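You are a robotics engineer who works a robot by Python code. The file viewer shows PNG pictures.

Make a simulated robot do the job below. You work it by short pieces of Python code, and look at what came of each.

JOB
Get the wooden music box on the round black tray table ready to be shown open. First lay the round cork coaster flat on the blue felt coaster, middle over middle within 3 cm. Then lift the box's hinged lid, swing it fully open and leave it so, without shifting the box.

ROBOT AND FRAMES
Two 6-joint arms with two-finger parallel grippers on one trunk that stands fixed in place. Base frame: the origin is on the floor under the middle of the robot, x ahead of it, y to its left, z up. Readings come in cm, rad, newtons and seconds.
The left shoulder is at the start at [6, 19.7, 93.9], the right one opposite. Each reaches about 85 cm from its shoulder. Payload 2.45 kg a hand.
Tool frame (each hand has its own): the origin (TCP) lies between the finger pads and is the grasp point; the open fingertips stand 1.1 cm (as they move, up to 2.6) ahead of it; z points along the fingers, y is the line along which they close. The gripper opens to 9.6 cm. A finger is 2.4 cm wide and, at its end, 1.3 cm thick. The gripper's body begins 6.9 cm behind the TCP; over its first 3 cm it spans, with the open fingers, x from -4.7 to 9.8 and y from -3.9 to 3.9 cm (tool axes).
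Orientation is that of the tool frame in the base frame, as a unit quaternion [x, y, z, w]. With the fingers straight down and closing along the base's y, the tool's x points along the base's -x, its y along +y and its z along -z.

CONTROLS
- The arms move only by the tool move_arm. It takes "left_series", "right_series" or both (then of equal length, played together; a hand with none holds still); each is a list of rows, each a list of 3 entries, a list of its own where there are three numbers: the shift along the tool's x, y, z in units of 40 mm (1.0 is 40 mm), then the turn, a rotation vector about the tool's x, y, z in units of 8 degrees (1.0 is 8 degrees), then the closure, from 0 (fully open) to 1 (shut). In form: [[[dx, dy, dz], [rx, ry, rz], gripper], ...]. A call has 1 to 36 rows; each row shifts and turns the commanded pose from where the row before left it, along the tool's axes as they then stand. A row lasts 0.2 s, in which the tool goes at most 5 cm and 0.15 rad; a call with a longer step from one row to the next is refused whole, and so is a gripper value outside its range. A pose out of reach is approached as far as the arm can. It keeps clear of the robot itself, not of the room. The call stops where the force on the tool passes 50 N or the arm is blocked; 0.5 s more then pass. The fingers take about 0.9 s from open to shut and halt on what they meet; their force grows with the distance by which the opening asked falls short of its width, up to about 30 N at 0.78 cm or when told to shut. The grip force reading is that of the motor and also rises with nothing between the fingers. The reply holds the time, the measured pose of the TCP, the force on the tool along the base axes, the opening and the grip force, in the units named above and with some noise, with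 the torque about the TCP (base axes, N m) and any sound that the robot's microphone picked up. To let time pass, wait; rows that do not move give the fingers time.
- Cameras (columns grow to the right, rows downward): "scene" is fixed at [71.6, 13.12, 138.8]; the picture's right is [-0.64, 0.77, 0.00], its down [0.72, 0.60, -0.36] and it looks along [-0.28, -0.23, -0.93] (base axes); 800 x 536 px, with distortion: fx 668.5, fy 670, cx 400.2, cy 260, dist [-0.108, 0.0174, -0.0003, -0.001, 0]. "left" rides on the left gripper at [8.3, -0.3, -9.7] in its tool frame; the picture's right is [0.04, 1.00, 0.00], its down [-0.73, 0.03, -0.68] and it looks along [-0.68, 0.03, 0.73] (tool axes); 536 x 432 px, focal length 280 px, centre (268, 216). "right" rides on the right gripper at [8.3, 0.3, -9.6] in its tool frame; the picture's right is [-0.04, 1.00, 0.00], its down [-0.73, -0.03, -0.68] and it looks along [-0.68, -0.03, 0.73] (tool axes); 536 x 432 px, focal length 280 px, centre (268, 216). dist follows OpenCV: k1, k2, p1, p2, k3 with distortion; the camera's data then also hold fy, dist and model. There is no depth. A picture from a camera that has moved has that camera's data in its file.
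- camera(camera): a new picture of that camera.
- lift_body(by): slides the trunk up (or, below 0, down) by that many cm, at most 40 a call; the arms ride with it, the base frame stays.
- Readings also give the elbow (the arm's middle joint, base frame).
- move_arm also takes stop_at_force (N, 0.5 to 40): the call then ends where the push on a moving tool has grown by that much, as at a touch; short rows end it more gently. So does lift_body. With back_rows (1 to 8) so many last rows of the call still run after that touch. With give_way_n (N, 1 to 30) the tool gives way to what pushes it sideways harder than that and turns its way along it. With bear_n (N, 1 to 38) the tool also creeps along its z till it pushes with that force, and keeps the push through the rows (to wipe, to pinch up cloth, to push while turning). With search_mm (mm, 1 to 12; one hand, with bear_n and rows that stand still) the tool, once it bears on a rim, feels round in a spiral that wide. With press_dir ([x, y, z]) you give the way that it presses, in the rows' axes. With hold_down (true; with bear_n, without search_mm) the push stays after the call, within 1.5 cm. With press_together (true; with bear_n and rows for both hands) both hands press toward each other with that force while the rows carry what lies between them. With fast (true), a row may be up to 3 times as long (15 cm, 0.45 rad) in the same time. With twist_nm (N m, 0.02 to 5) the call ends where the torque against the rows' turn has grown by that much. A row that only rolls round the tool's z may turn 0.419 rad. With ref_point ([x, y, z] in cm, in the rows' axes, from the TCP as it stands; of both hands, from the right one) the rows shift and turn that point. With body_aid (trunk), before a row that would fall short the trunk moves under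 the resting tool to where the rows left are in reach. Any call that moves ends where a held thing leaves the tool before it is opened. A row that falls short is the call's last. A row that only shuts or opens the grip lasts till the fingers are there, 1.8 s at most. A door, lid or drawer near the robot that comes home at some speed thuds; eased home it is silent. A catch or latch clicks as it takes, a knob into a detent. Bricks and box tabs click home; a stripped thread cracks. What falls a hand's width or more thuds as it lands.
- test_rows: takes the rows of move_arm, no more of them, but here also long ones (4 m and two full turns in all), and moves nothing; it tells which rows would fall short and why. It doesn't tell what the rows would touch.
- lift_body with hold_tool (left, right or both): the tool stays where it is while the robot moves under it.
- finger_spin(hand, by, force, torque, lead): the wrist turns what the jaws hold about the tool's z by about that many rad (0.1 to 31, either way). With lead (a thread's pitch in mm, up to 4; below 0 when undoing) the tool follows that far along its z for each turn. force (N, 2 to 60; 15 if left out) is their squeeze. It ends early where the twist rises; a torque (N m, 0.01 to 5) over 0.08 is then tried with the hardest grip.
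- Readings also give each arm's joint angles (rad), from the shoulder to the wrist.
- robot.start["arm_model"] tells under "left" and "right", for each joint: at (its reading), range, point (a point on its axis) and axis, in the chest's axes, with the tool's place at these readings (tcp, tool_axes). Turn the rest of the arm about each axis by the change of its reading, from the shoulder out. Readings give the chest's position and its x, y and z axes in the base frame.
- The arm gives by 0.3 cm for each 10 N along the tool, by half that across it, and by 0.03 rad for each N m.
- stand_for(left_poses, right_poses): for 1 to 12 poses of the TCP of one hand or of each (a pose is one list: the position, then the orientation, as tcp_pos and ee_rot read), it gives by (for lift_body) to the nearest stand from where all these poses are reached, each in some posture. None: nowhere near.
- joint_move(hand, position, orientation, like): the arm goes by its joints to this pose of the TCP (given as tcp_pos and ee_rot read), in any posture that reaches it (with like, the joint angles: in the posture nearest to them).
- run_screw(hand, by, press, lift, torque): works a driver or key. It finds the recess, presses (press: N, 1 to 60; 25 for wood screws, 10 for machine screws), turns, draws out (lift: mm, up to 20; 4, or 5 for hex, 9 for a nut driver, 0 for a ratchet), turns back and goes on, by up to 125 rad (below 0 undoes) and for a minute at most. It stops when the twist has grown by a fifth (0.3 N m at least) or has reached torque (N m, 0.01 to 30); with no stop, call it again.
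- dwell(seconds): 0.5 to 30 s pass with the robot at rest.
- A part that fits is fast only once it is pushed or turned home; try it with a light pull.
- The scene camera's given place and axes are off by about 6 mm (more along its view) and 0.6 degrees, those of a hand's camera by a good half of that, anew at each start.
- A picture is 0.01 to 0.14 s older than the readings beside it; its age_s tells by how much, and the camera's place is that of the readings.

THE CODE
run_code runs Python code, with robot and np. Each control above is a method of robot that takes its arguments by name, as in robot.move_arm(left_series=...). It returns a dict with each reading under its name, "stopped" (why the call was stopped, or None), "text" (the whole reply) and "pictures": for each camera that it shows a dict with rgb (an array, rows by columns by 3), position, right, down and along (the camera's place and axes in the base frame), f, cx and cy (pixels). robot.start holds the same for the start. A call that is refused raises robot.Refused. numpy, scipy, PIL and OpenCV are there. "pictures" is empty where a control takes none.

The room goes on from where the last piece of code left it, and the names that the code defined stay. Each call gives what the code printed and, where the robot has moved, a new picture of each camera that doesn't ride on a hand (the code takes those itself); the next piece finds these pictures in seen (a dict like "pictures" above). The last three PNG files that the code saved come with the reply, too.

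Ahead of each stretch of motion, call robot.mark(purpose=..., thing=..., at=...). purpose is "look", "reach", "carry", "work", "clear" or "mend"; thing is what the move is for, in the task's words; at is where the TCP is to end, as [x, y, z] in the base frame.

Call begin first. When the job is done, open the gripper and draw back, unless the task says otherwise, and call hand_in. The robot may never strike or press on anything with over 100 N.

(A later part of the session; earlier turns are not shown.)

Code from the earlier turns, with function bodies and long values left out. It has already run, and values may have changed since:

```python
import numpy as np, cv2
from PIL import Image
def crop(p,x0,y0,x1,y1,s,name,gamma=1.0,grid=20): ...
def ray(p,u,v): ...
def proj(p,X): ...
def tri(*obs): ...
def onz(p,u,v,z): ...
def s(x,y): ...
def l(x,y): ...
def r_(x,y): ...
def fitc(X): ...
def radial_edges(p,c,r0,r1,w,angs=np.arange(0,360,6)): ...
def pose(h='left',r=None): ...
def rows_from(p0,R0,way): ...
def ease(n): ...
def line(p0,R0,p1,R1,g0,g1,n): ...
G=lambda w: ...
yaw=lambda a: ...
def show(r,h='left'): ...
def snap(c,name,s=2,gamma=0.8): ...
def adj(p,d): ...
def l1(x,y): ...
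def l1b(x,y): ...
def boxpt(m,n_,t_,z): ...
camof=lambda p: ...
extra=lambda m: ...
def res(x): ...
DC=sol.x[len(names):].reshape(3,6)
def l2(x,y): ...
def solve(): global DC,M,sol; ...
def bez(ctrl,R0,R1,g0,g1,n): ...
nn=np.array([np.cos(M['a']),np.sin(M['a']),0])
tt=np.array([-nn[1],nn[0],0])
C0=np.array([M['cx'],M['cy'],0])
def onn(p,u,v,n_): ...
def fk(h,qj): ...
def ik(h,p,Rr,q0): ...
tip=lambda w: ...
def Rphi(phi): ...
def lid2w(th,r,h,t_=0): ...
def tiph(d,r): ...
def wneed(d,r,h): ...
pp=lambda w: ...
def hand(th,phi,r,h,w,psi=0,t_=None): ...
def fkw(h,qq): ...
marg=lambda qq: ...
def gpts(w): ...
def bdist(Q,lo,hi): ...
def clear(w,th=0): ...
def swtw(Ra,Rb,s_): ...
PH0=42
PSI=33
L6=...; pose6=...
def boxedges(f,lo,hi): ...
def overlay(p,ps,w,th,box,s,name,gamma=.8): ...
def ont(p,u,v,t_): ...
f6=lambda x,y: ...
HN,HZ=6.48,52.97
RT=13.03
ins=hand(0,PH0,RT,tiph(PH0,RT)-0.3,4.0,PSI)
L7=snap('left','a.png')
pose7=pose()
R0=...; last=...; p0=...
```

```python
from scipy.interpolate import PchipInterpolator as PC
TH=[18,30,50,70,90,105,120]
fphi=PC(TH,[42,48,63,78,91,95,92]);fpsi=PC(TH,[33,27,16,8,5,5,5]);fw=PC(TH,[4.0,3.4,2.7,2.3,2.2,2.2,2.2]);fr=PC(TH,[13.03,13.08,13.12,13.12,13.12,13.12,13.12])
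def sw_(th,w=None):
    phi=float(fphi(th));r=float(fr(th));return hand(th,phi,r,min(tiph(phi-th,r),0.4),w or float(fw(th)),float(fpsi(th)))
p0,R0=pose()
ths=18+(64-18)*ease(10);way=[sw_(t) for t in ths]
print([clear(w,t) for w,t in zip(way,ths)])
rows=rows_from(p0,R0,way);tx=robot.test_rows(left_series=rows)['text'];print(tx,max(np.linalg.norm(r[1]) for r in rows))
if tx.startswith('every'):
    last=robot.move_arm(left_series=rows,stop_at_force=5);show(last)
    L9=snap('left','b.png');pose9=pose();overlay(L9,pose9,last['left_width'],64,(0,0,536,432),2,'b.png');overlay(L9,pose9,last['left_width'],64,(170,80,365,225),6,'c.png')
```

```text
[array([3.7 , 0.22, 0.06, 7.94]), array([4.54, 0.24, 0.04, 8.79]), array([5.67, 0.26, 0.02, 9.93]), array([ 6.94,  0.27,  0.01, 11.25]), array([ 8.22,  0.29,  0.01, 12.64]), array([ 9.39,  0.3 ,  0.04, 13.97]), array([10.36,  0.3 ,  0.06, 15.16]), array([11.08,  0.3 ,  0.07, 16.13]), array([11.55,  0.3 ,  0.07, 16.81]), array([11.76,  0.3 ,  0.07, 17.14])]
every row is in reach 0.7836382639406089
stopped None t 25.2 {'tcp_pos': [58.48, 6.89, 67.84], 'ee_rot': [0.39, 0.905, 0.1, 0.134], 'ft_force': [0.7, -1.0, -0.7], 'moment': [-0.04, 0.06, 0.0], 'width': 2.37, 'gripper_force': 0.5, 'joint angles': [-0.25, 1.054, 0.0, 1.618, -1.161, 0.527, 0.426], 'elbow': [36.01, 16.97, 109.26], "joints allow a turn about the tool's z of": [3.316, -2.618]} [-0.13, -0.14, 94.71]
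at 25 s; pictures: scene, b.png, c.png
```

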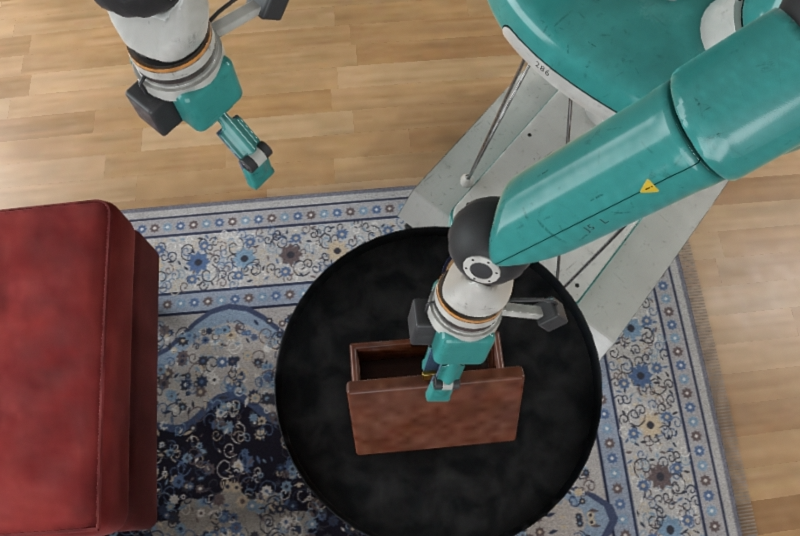

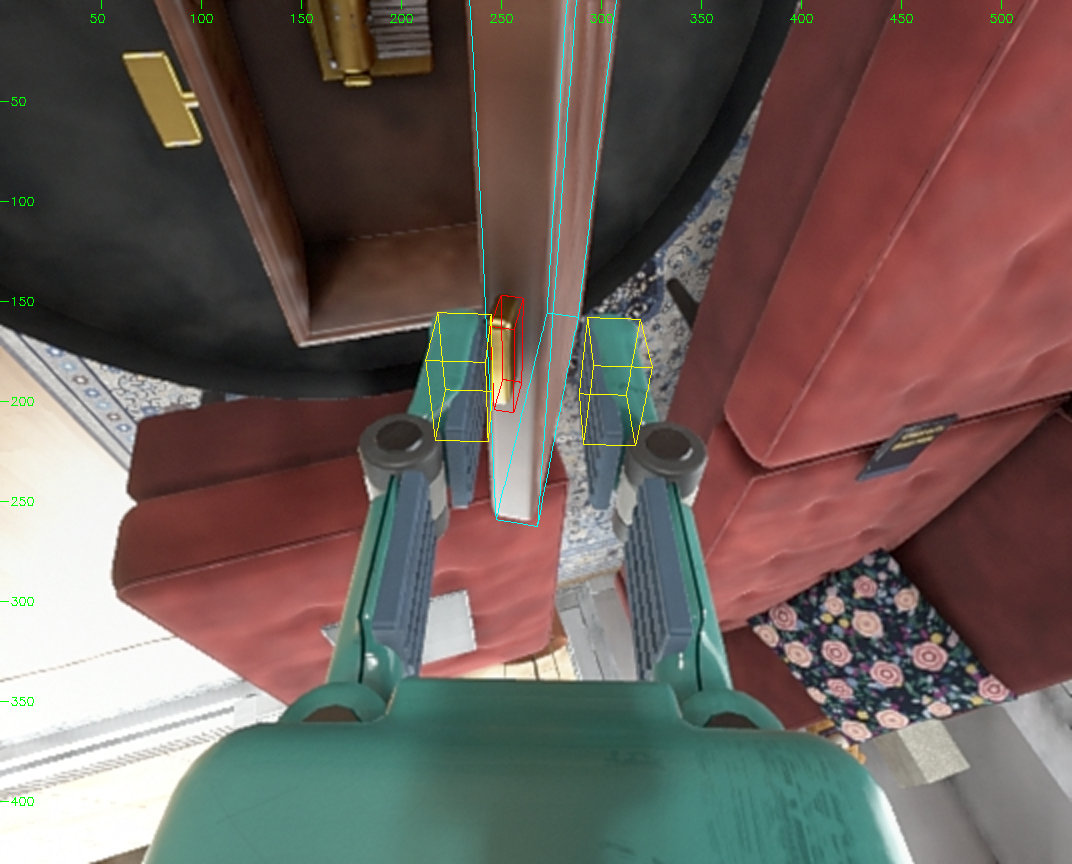

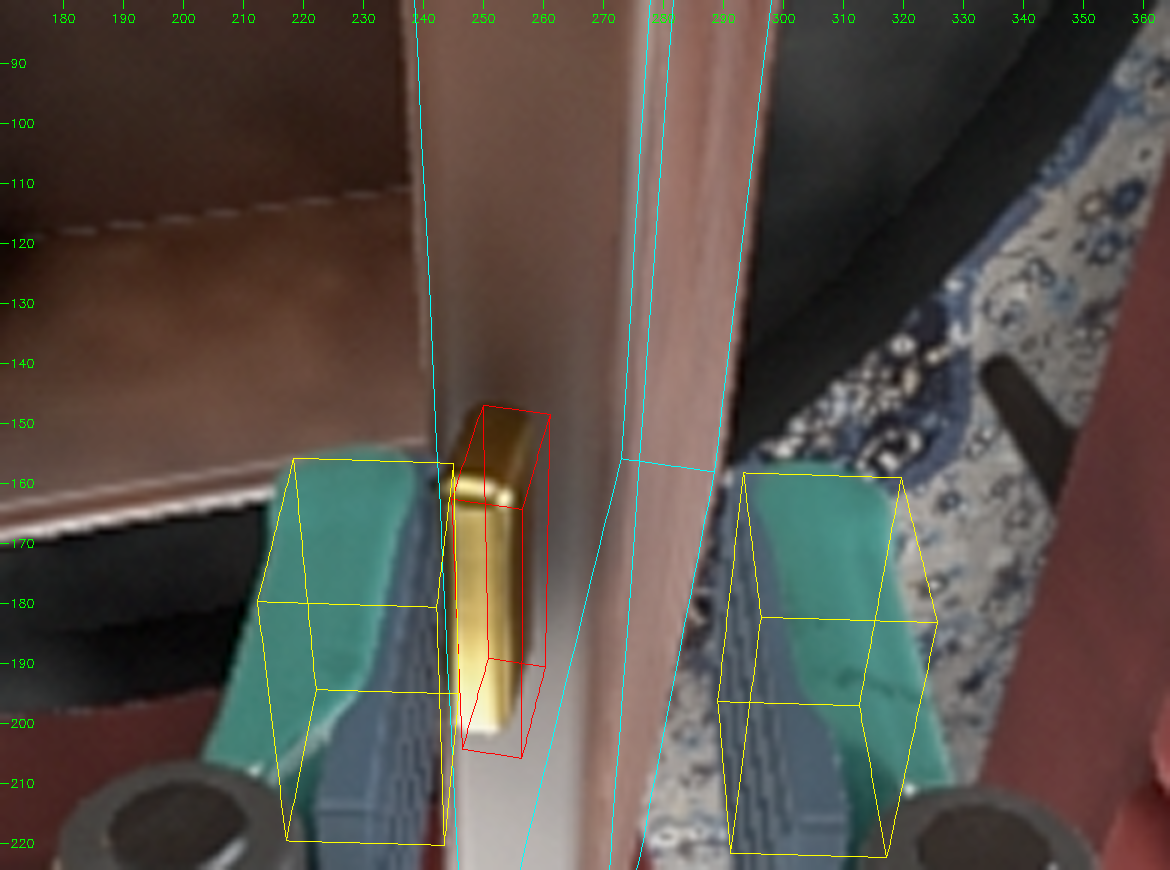

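```python
p0,R0=pose()
ths=64+(90-64)*ease(6);way=[sw_(t,float(np.interp(t,[64,84],[2.37,1.4]))) for t in ths]
print([clear(w,t) for w,t in zip(way,ths)])
rows=rows_from(p0,R0,way);tx=robot.test_rows(left_series=rows)['text'];print(tx,max(np.linalg.norm(r[1]) for r in rows))
if tx.startswith('every'):
    last=robot.move_arm(left_series=rows,stop_at_force=4);show(last)
    L10=snap('left','b.png');pose10=pose();overlay(L10,pose10,last['left_width'],90,(0,0,536,432),2,'b.png');overlay(L10,pose10,last['left_width'],90,(170,80,365,225),6,'c.png')
```

```text
[array([12.01,  0.3 ,  0.07, 17.54]), array([12.47,  0.3 ,  0.07, 18.37]), array([12.92,  0.3 ,  0.06, 19.36]), array([13.22,  0.21,  0.05, 20.29]), array([13.34,  0.25,  0.03, 20.98]), array([13.35,  0.29,  0.01, 21.29])]
every row is in reach 0.5729585628534273
stopped None t 28.2 {'tcp_pos': [62.97, 11.24, 68.85], 'ee_rot': [0.382, 0.923, -0.027, 0.036], 'ft_force': [0.7, 0.0, -0.9], 'moment': [0.01, -0.01, -0.03], 'width': 1.45, 'gripper_force': 0.4, 'joint angles': [-0.089, 1.169, 0.0, 1.1, -0.358, 0.883, -0.473], 'elbow': [37.67, 20.38, 104.19], "joints allow a turn about the tool's z of": [2.443, -3.491]} [-0.1, -0.12, 94.71]
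at 28 s; pictures: scene, b.png, c.png
```

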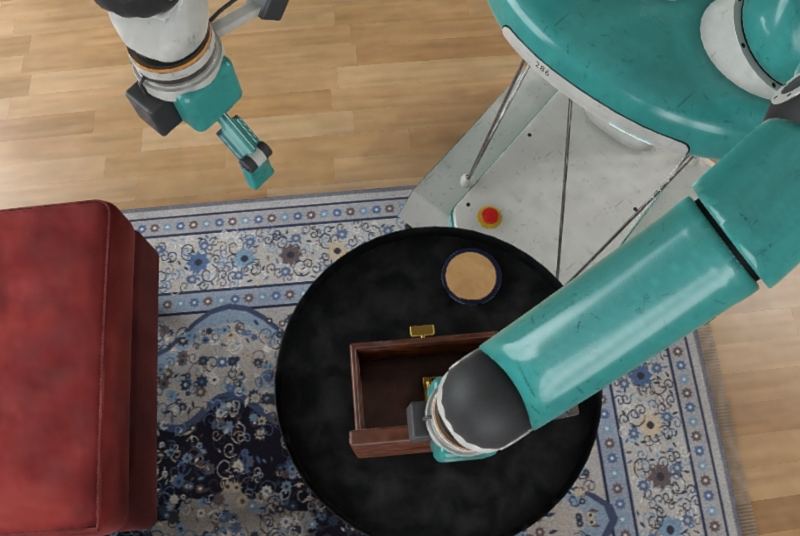

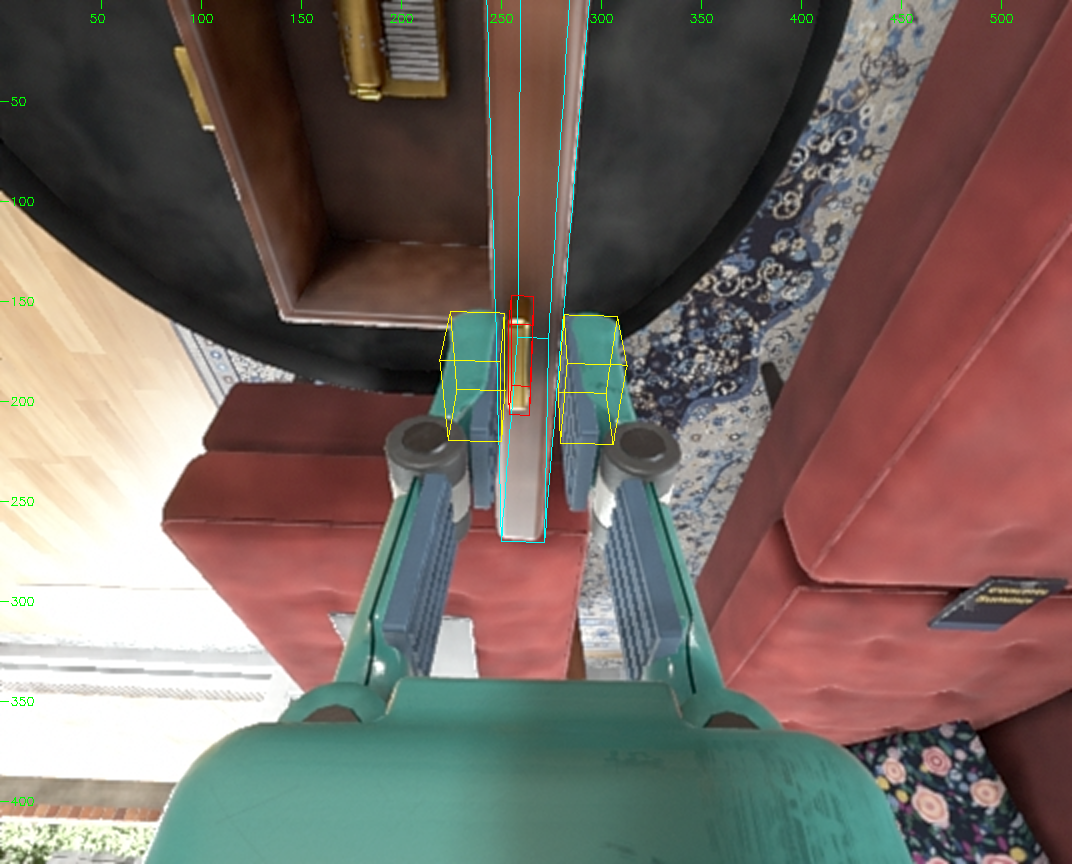

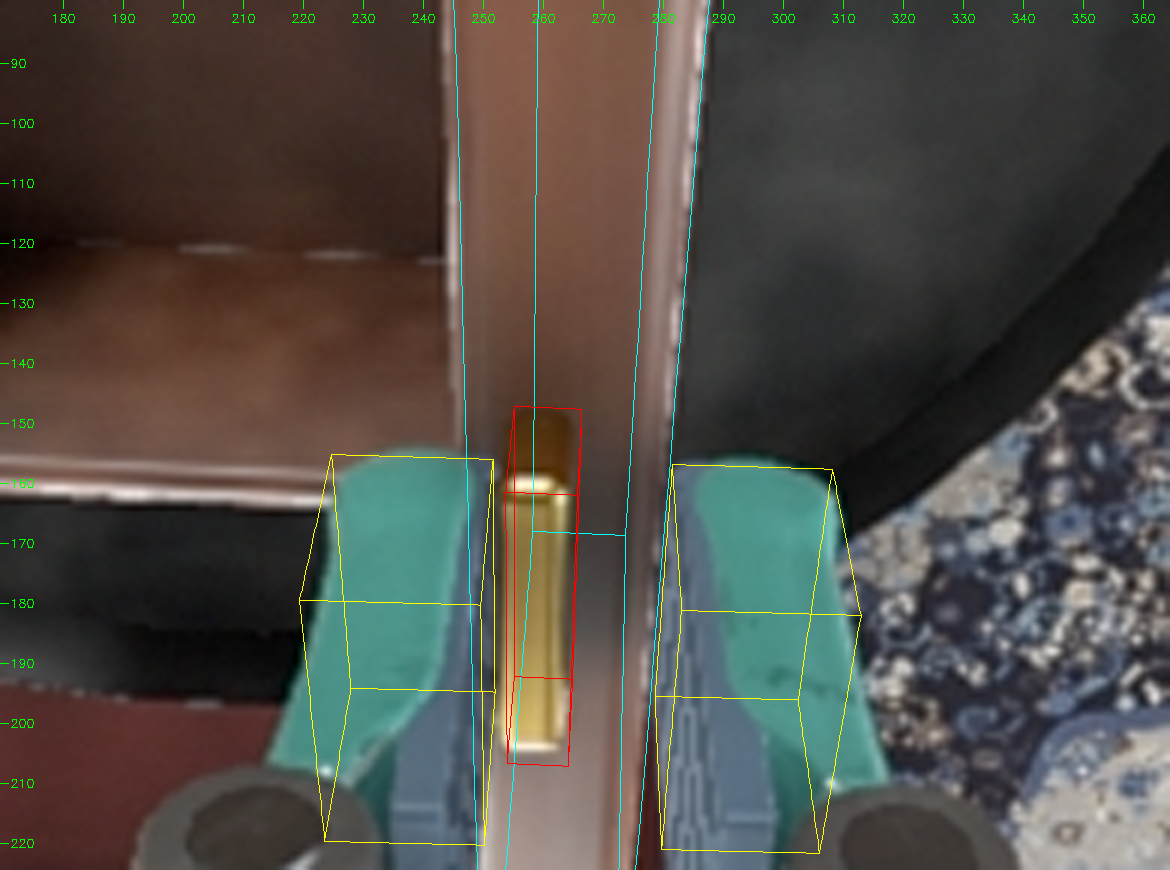

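```python
p0,R0=pose()
fphi=PC(TH,[42,48,63,78,91,94,90]);fpsi=PC(TH,[33,27,16,8,5,6,10])
ths=np.linspace(90,101,9)[1:];way=[sw_(t,1.4) for t in ths]
rows=rows_from(p0,R0,way);tx=robot.test_rows(left_series=rows)['text'];print(tx)
if tx.startswith('every'):
    last=robot.move_arm(left_series=rows,stop_at_force=1.5);show(last);print([k for k in last if 'sound' in k])
    L11=snap('left','b.png');pose11=pose();overlay(L11,pose11,last['left_width'],101,(0,0,536,432),2,'b.png');overlay(L11,pose11,last['left_width'],101,(170,80,365,225),6,'c.png')
```

```text
every row is in reach
stopped stopped in row 2 (left hand): the force on the tool changed by as much as was asked; the commanded pose now lies on the row's line, as far along as the tool got t 29.2 {'tcp_pos': [63.39, 11.34, 68.66], 'ee_rot': [0.382, 0.923, -0.026, 0.037], 'ft_force': [0.0, -0.1, 2.1], 'moment': [-0.02, 0.04, 0.01], 'width': 1.39, 'gripper_force': 0.0, 'joint angles': [-0.086, 1.178, 0.0, 1.082, -0.358, 0.89, -0.48], 'elbow': [38.07, 20.39, 103.99], "joints allow a turn about the tool's z of": [2.443, -3.491]} [-0.13, -0.13, 94.72]
[]
at 29 s; pictures: scene, b.png, c.png
```

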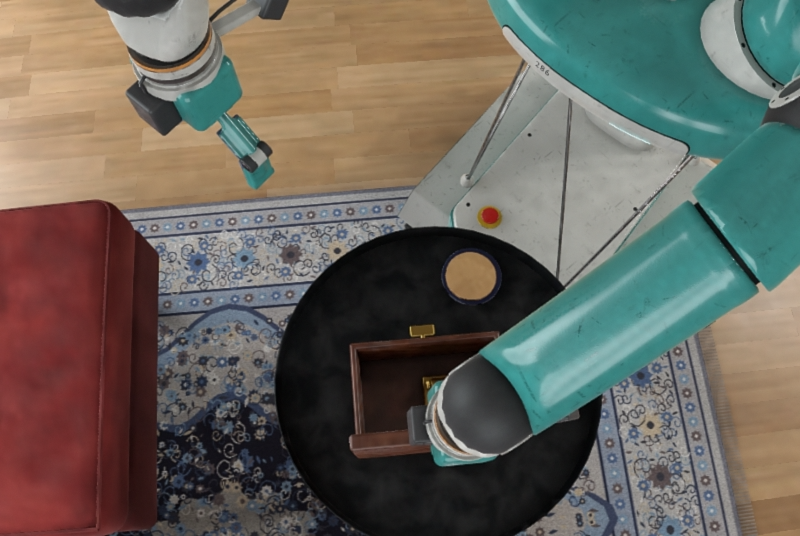

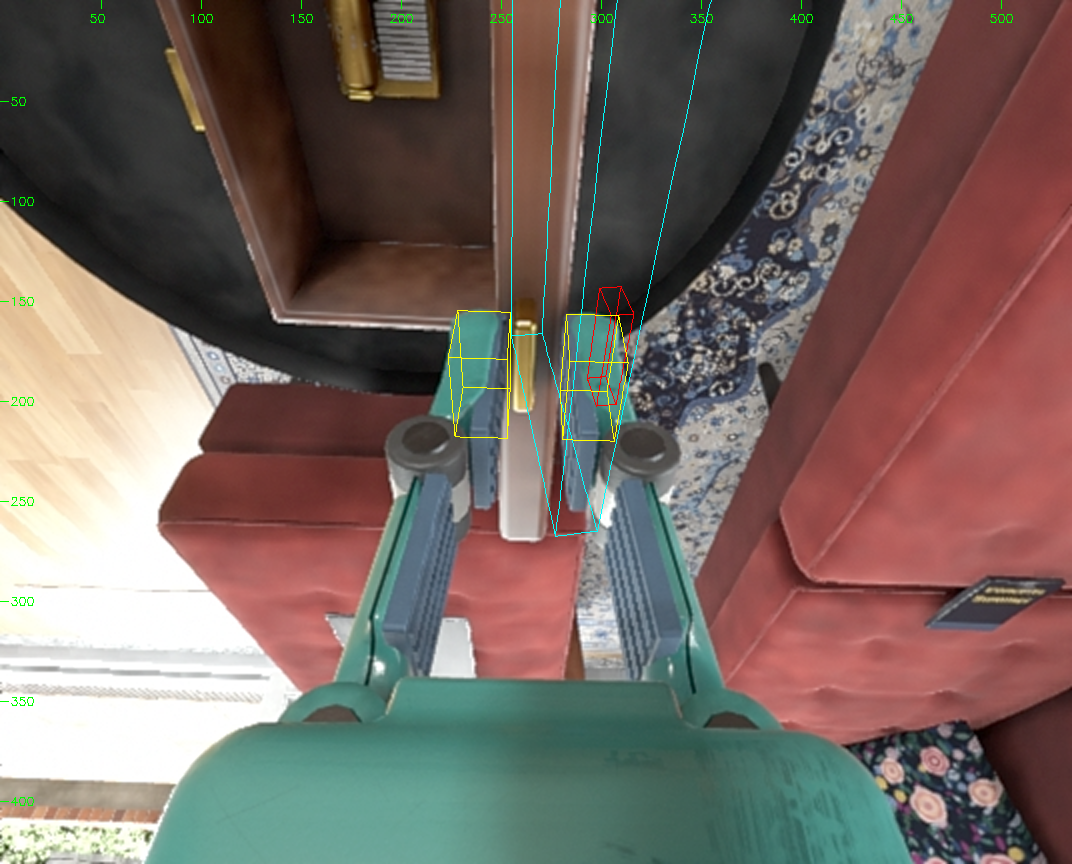

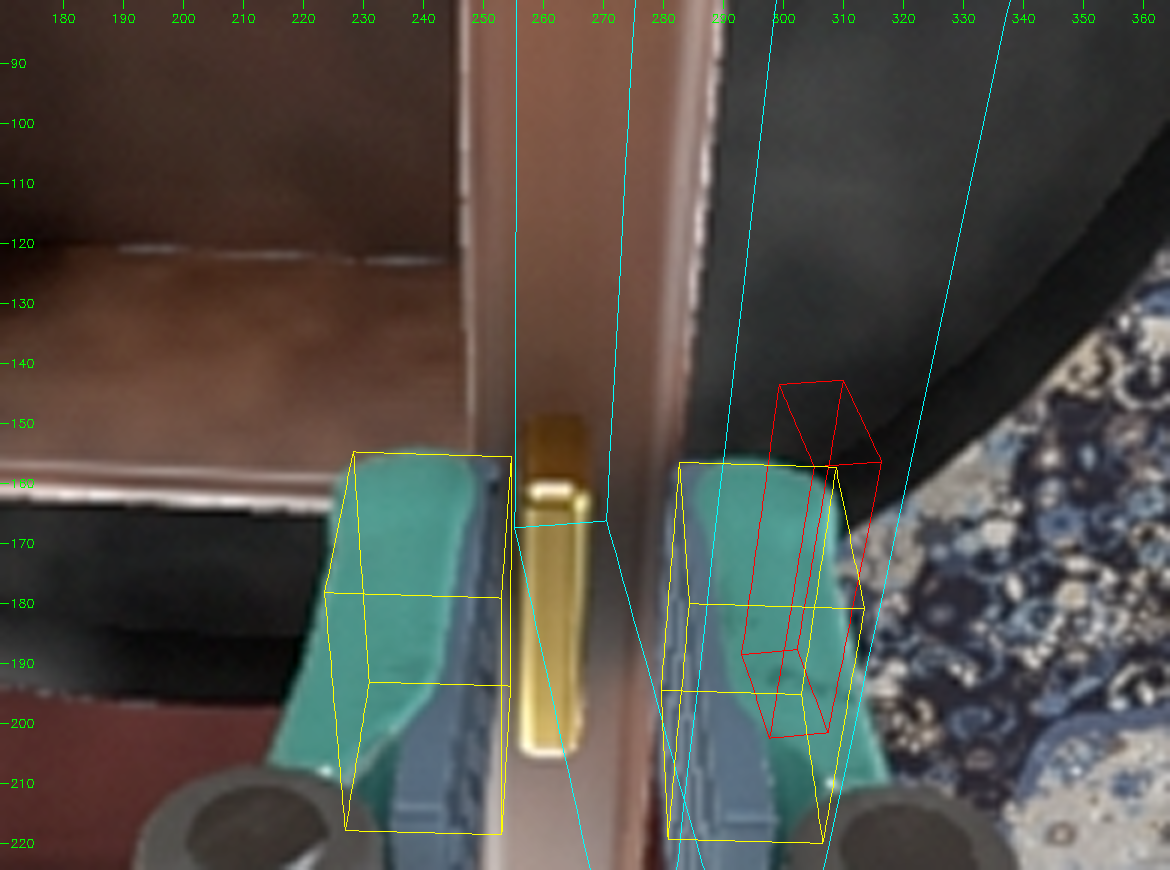

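```python
def tip_lid(ps,w):
    X=ps[0]+ps[1].apply([1.2,-w/2,tip(w)])-C0;dn,dz=X@nn-HN,X[2]-HZ;rr=np.hypot(dn,dz);return np.degrees(np.arctan2(dz,-dn)-np.arcsin(.4/rr)),rr
def lid_angle(p,u,v):
    X=ont(p,u,v,-1.5);dn,dz=X[0]-HN,X[2]-HZ;return np.degrees(np.arctan2(dz,-dn)-np.arctan(.675/13.96)),np.hypot(dn,dz)
print(tip_lid(pose10,1.45),tip_lid(pose11,1.4),lid_angle(L10,258,205),lid_angle(L11,261,205.5))
p0,R0=pose()
fr=lambda t:13.36
ths=np.linspace(91.5,101,8)[1:];way=[sw_(t,1.4) for t in ths]
print(p0,[w[0] for w in way])
rows=rows_from(p0,R0,way)
last=robot.move_arm(left_series=rows,stop_at_force=1.5);show(last);print([k for k in last if 'sound' in k])
L12=snap('left','b.png');pose12=pose();th,_=tip_lid(pose12,1.4);print(th,_);overlay(L12,pose12,last['left_width'],th,(170,80,365,225),6,'c.png')
```

```text
(np.float64(89.35114850667716), np.float64(13.213016955315922)) (np.float64(91.10186665941467), np.float64(13.034744559695943)) (np.float64(89.7487492402575), np.float64(13.827244751891117)) (np.float64(91.53641079223185), np.float64(14.017017179848054))
[63.39 11.34 68.66] [array([63.65, 11.71, 68.96]), array([63.89, 11.95, 68.92]), array([64.12, 12.18, 68.88]), array([64.35, 12.42, 68.83]), array([64.58, 12.65, 68.78]), array([64.81, 12.88, 68.72]), array([65.03, 13.11, 68.65])]
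stopped stopped in row 3 (left hand): the force on the tool changed by as much as was asked; the commanded pose now lies on the row's line, as far along as the tool got t 30.4 {'tcp_pos': [63.55, 11.93, 69.07], 'ee_rot': [0.382, 0.923, -0.033, 0.033], 'ft_force': [0.8, -0.5, 0.0], 'moment': [-0.03, -0.02, 0.03], 'width': 1.39, 'gripper_force': 0.0, 'joint angles': [-0.075, 1.183, 0.0, 1.049, -0.335, 0.92, -0.511], 'elbow': [38.11, 20.45, 103.56], "joints allow a turn about the tool's z of": [2.443, -3.491]} [-0.12, -0.12, 94.71]
[]
93.14092522202574 13.49093700123513
at 30 s; pictures: scene, b.png, c.png
```

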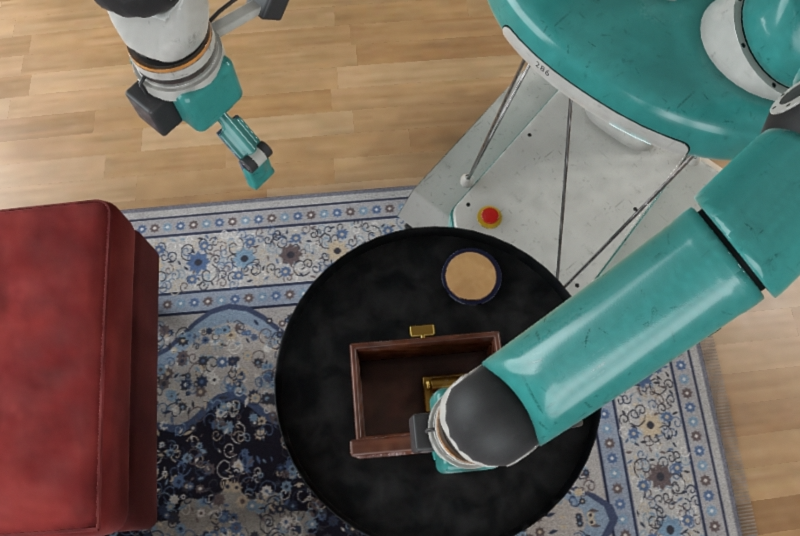

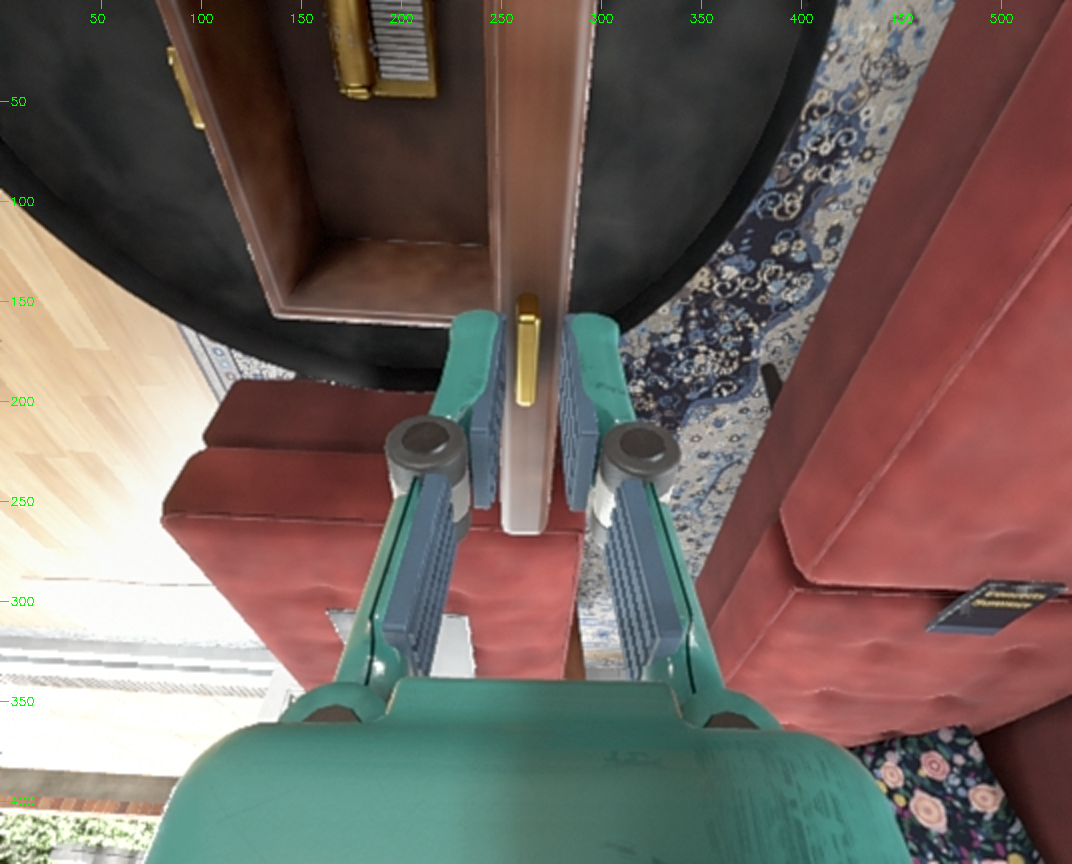

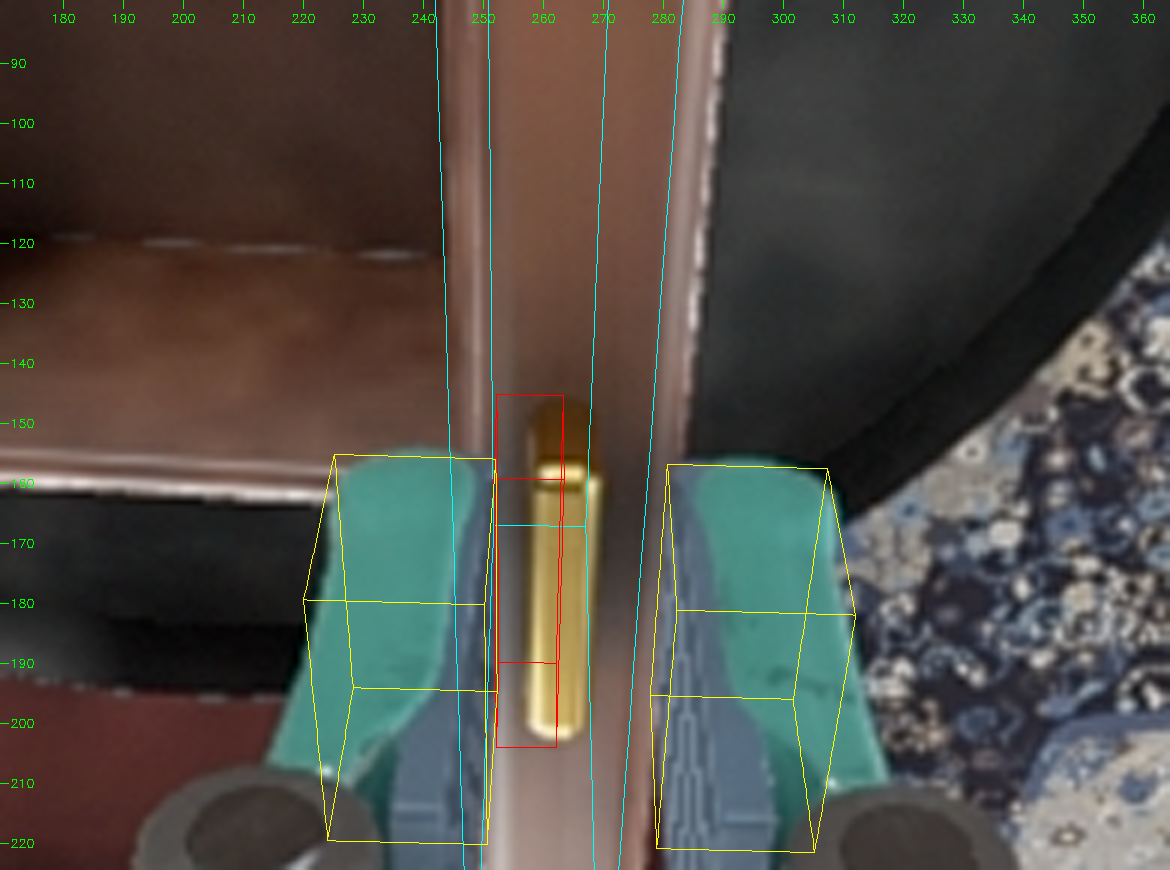

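```python
print(lid_angle(L12,262,202))
p0,R0=pose()
fr=lambda t:13.38
ths=np.linspace(93.2,104,9)[1:];way=[sw_(t,1.4) for t in ths]
rows=rows_from(p0,R0,way);tx=robot.test_rows(left_series=rows)['text'];print(tx)
last=robot.move_arm(left_series=rows,stop_at_force=1.8);show(last);print([k for k in last if 'sound' in k])
L13=snap('left','b.png');pose13=pose();th,_=tip_lid(pose13,1.4);print(th,_);overlay(L13,pose13,last['left_width'],th,(170,80,365,225),6,'c.png')
```

```text
(np.float64(94.24887702941098), np.float64(13.823768103475155))
every row is in reach
stopped stopped in row 8 (left hand): the force on the tool changed by as much as was asked; the commanded pose now lies on the row's line, as far along as the tool got t 32.4 {'tcp_pos': [65.14, 13.15, 68.51], 'ee_rot': [0.381, 0.922, -0.053, 0.034], 'ft_force': [-1.2, -0.6, 0.0], 'moment': [-0.02, 0.03, 0.03], 'width': 1.44, 'gripper_force': 1.2, 'joint angles': [-0.038, 1.25, 0.0, 0.888, -0.269, 1.009, -0.602], 'elbow': [38.7, 20.97, 101.38], "joints allow a turn about the tool's z of": [2.269, -3.491]} [-0.12, -0.13, 94.71]
[]
101.49083069978239 13.248125801375265
at 32 s; pictures: scene, b.png, c.png
```

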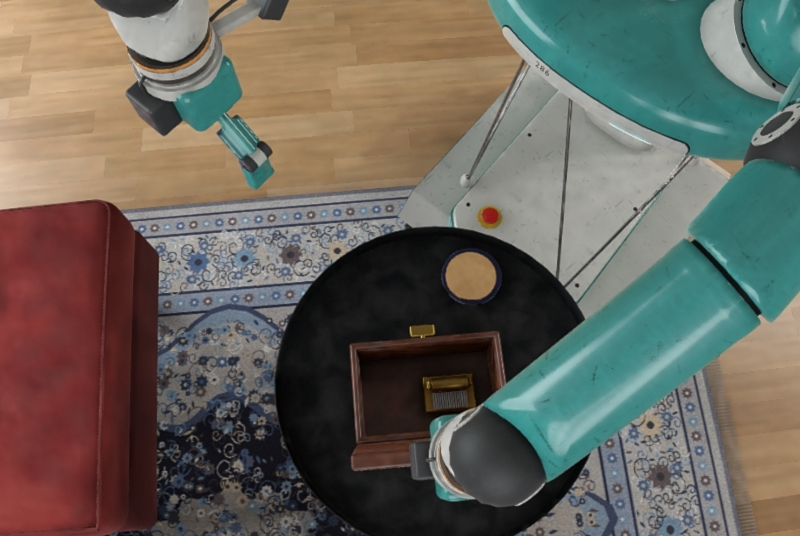

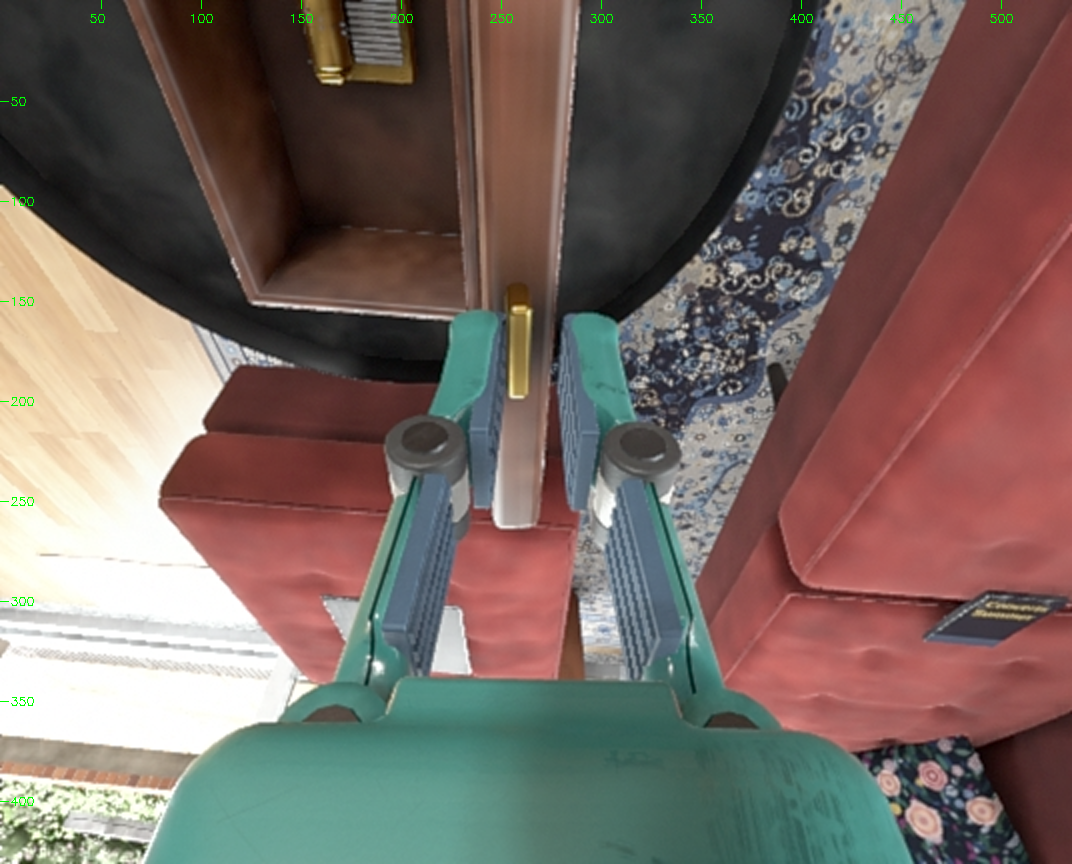

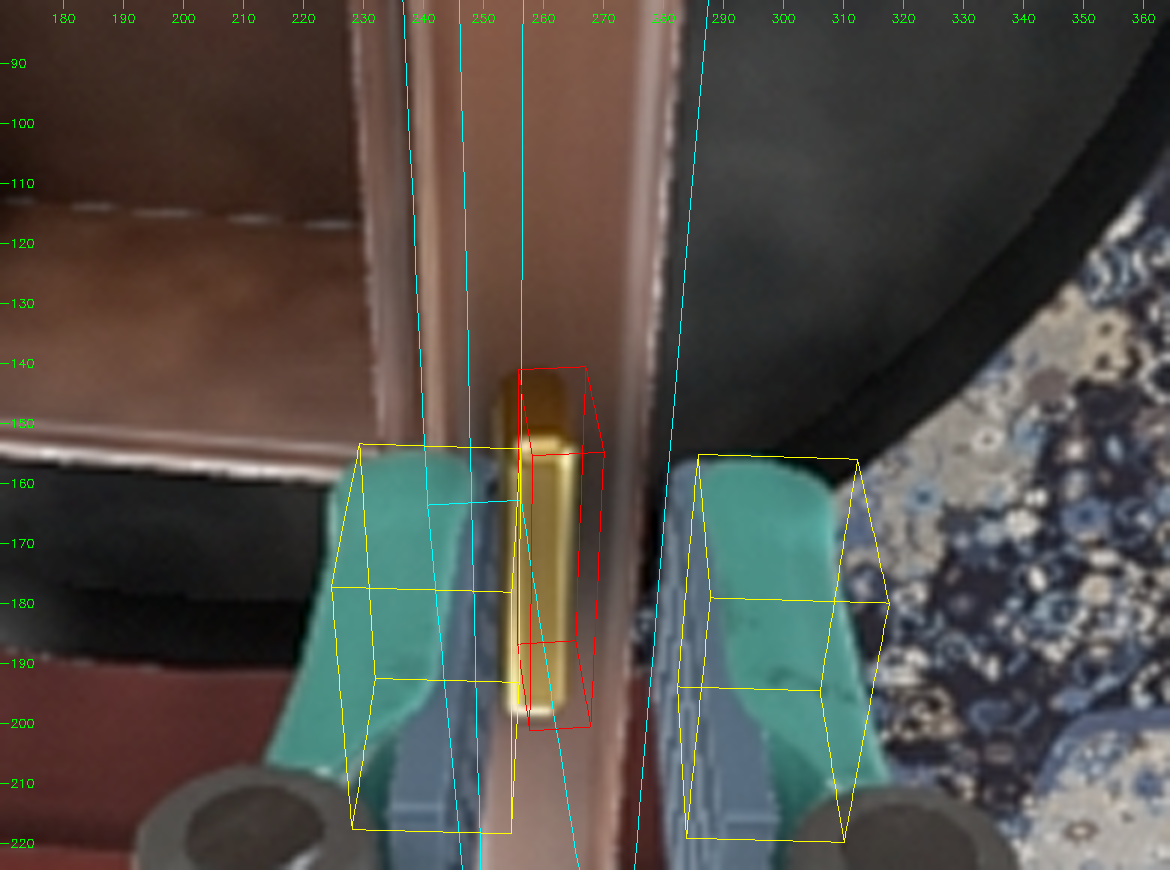

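```python
print(lid_angle(L13,258.5,198.5))
last=robot.dwell(seconds=0.6);show(last)
S2=robot.camera(camera='scene')['pictures']['scene']
crop(S2,330,230,540,490,5,'a.png',0.7)
```

```text
(np.float64(100.63354109114161), np.float64(13.758946483930487))
stopped None t 33.0 {'tcp_pos': [65.25, 13.0, 68.65], 'ee_rot': [0.38, 0.923, -0.052, 0.033], 'ft_force': [0.4, -0.2, 0.6], 'mean force': [-0.82, -0.19, 0.02], 'moment': [-0.01, -0.01, 0.01], 'width': 1.38, 'gripper_force': 0.1, 'joint angles': [-0.038, 1.244, 0.0, 0.899, -0.272, 1.002, -0.6], 'elbow': [38.78, 21.02, 101.1]} [-0.12, -0.13, 94.71]
at 33 s; pictures: scene, a.png
```

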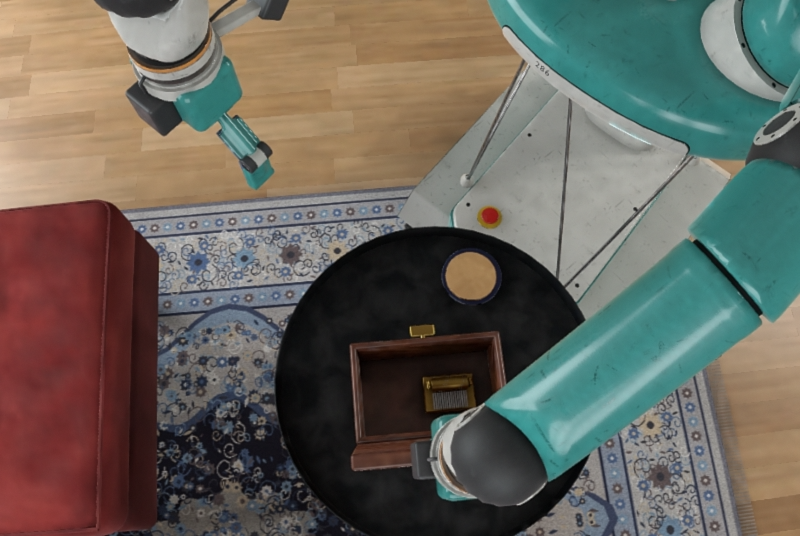

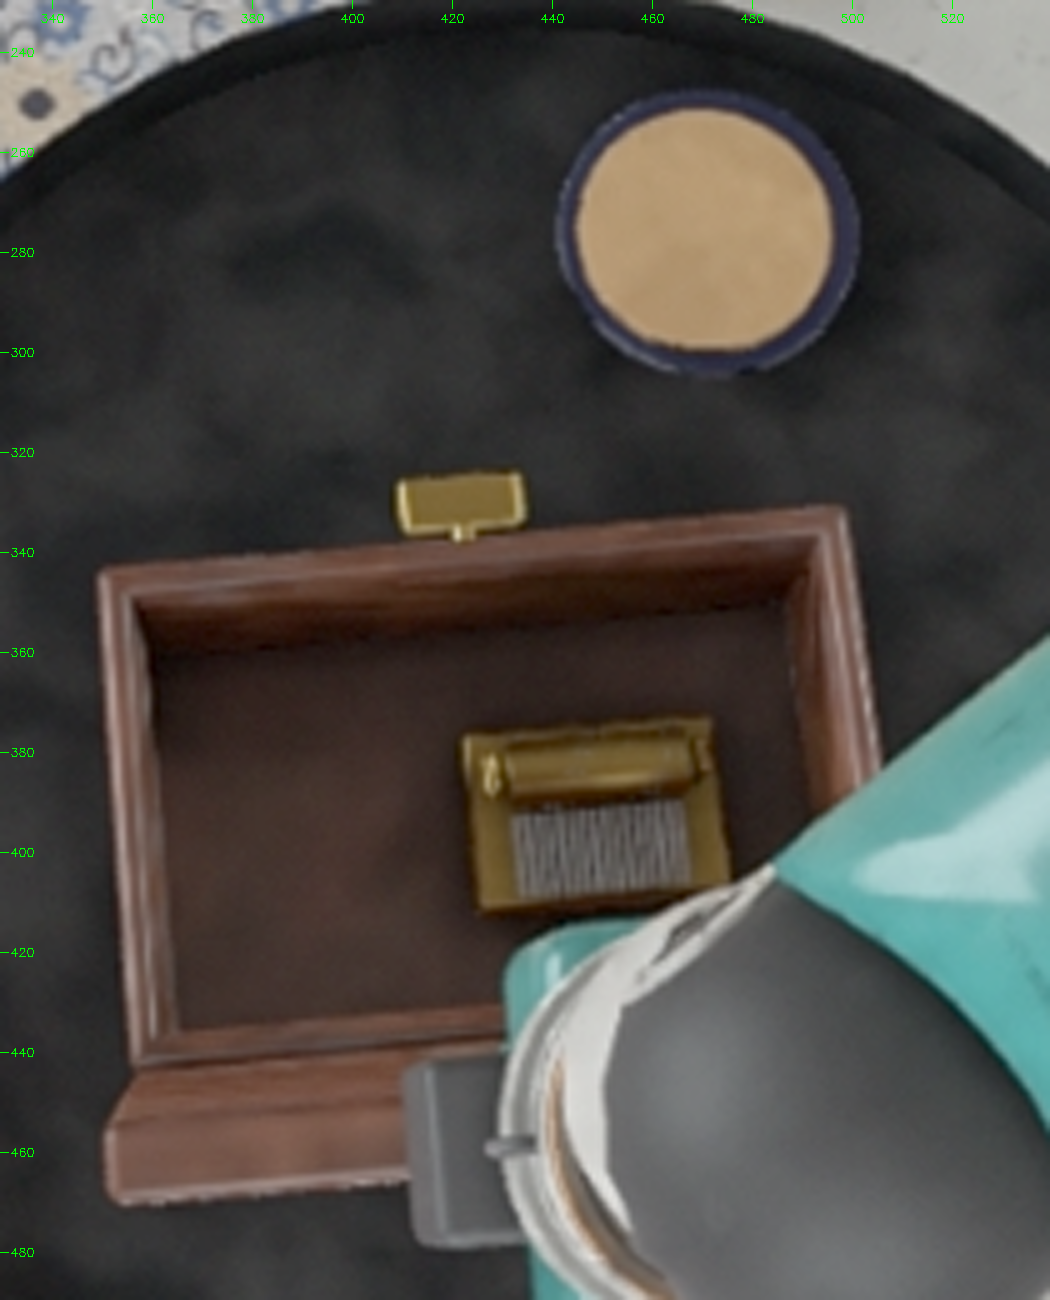

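```python
last=robot.move_arm(left_series=[[[0,0.12/4,0.025/4],[0,0,0],G(1.4)]]*4,stop_at_force=1.8);show(last)
L14=snap('left','b.png');pose14=pose();th,_=tip_lid(pose14,1.4);print(th,_)
S3=robot.camera(camera='scene')['pictures']['scene']
crop(S3,330,230,540,490,5,'a.png',0.7)
def shift(a,b,box):
    x0,y0,x1,y1=box;A=a['rgb'][y0:y1,x0:x1].mean(2).astype(np.float32);B=b['rgb'][y0:y1,x0:x1].mean(2).astype(np.float32)
    return cv2.findTransformECC(A,B,np.eye(2,3,dtype=np.float32),cv2.MOTION_TRANSLATION)[1][:,2]
print('lid',shift(S2,S3,(340,450,395,480)),'front',shift(S2,S3,(340,330,400,365)))
```

```text
stopped stopped in row 3 (left hand): the force on the tool changed by as much as was asked; the commanded pose now lies on the row's line, as far along as the tool got t 34.2 {'tcp_pos': [65.18, 13.05, 68.68], 'ee_rot': [0.381, 0.923, -0.053, 0.034], 'ft_force': [-1.5, -1.5, -1.0], 'moment': [-0.01, 0.04, 0.01], 'width': 1.45, 'gripper_force': 0.8, 'joint angles': [-0.038, 1.248, 0.0, 0.888, -0.269, 1.009, -0.602], 'elbow': [38.79, 20.91, 101.0], "joints allow a turn about the tool's z of": [2.269, -3.491]} [-0.12, -0.13, 94.71]
101.16637475986865 13.404149418205366
lid [0.02 0.02] front [ 0.08 -0.01]
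at 34 s; pictures: scene, b.png, a.png
```

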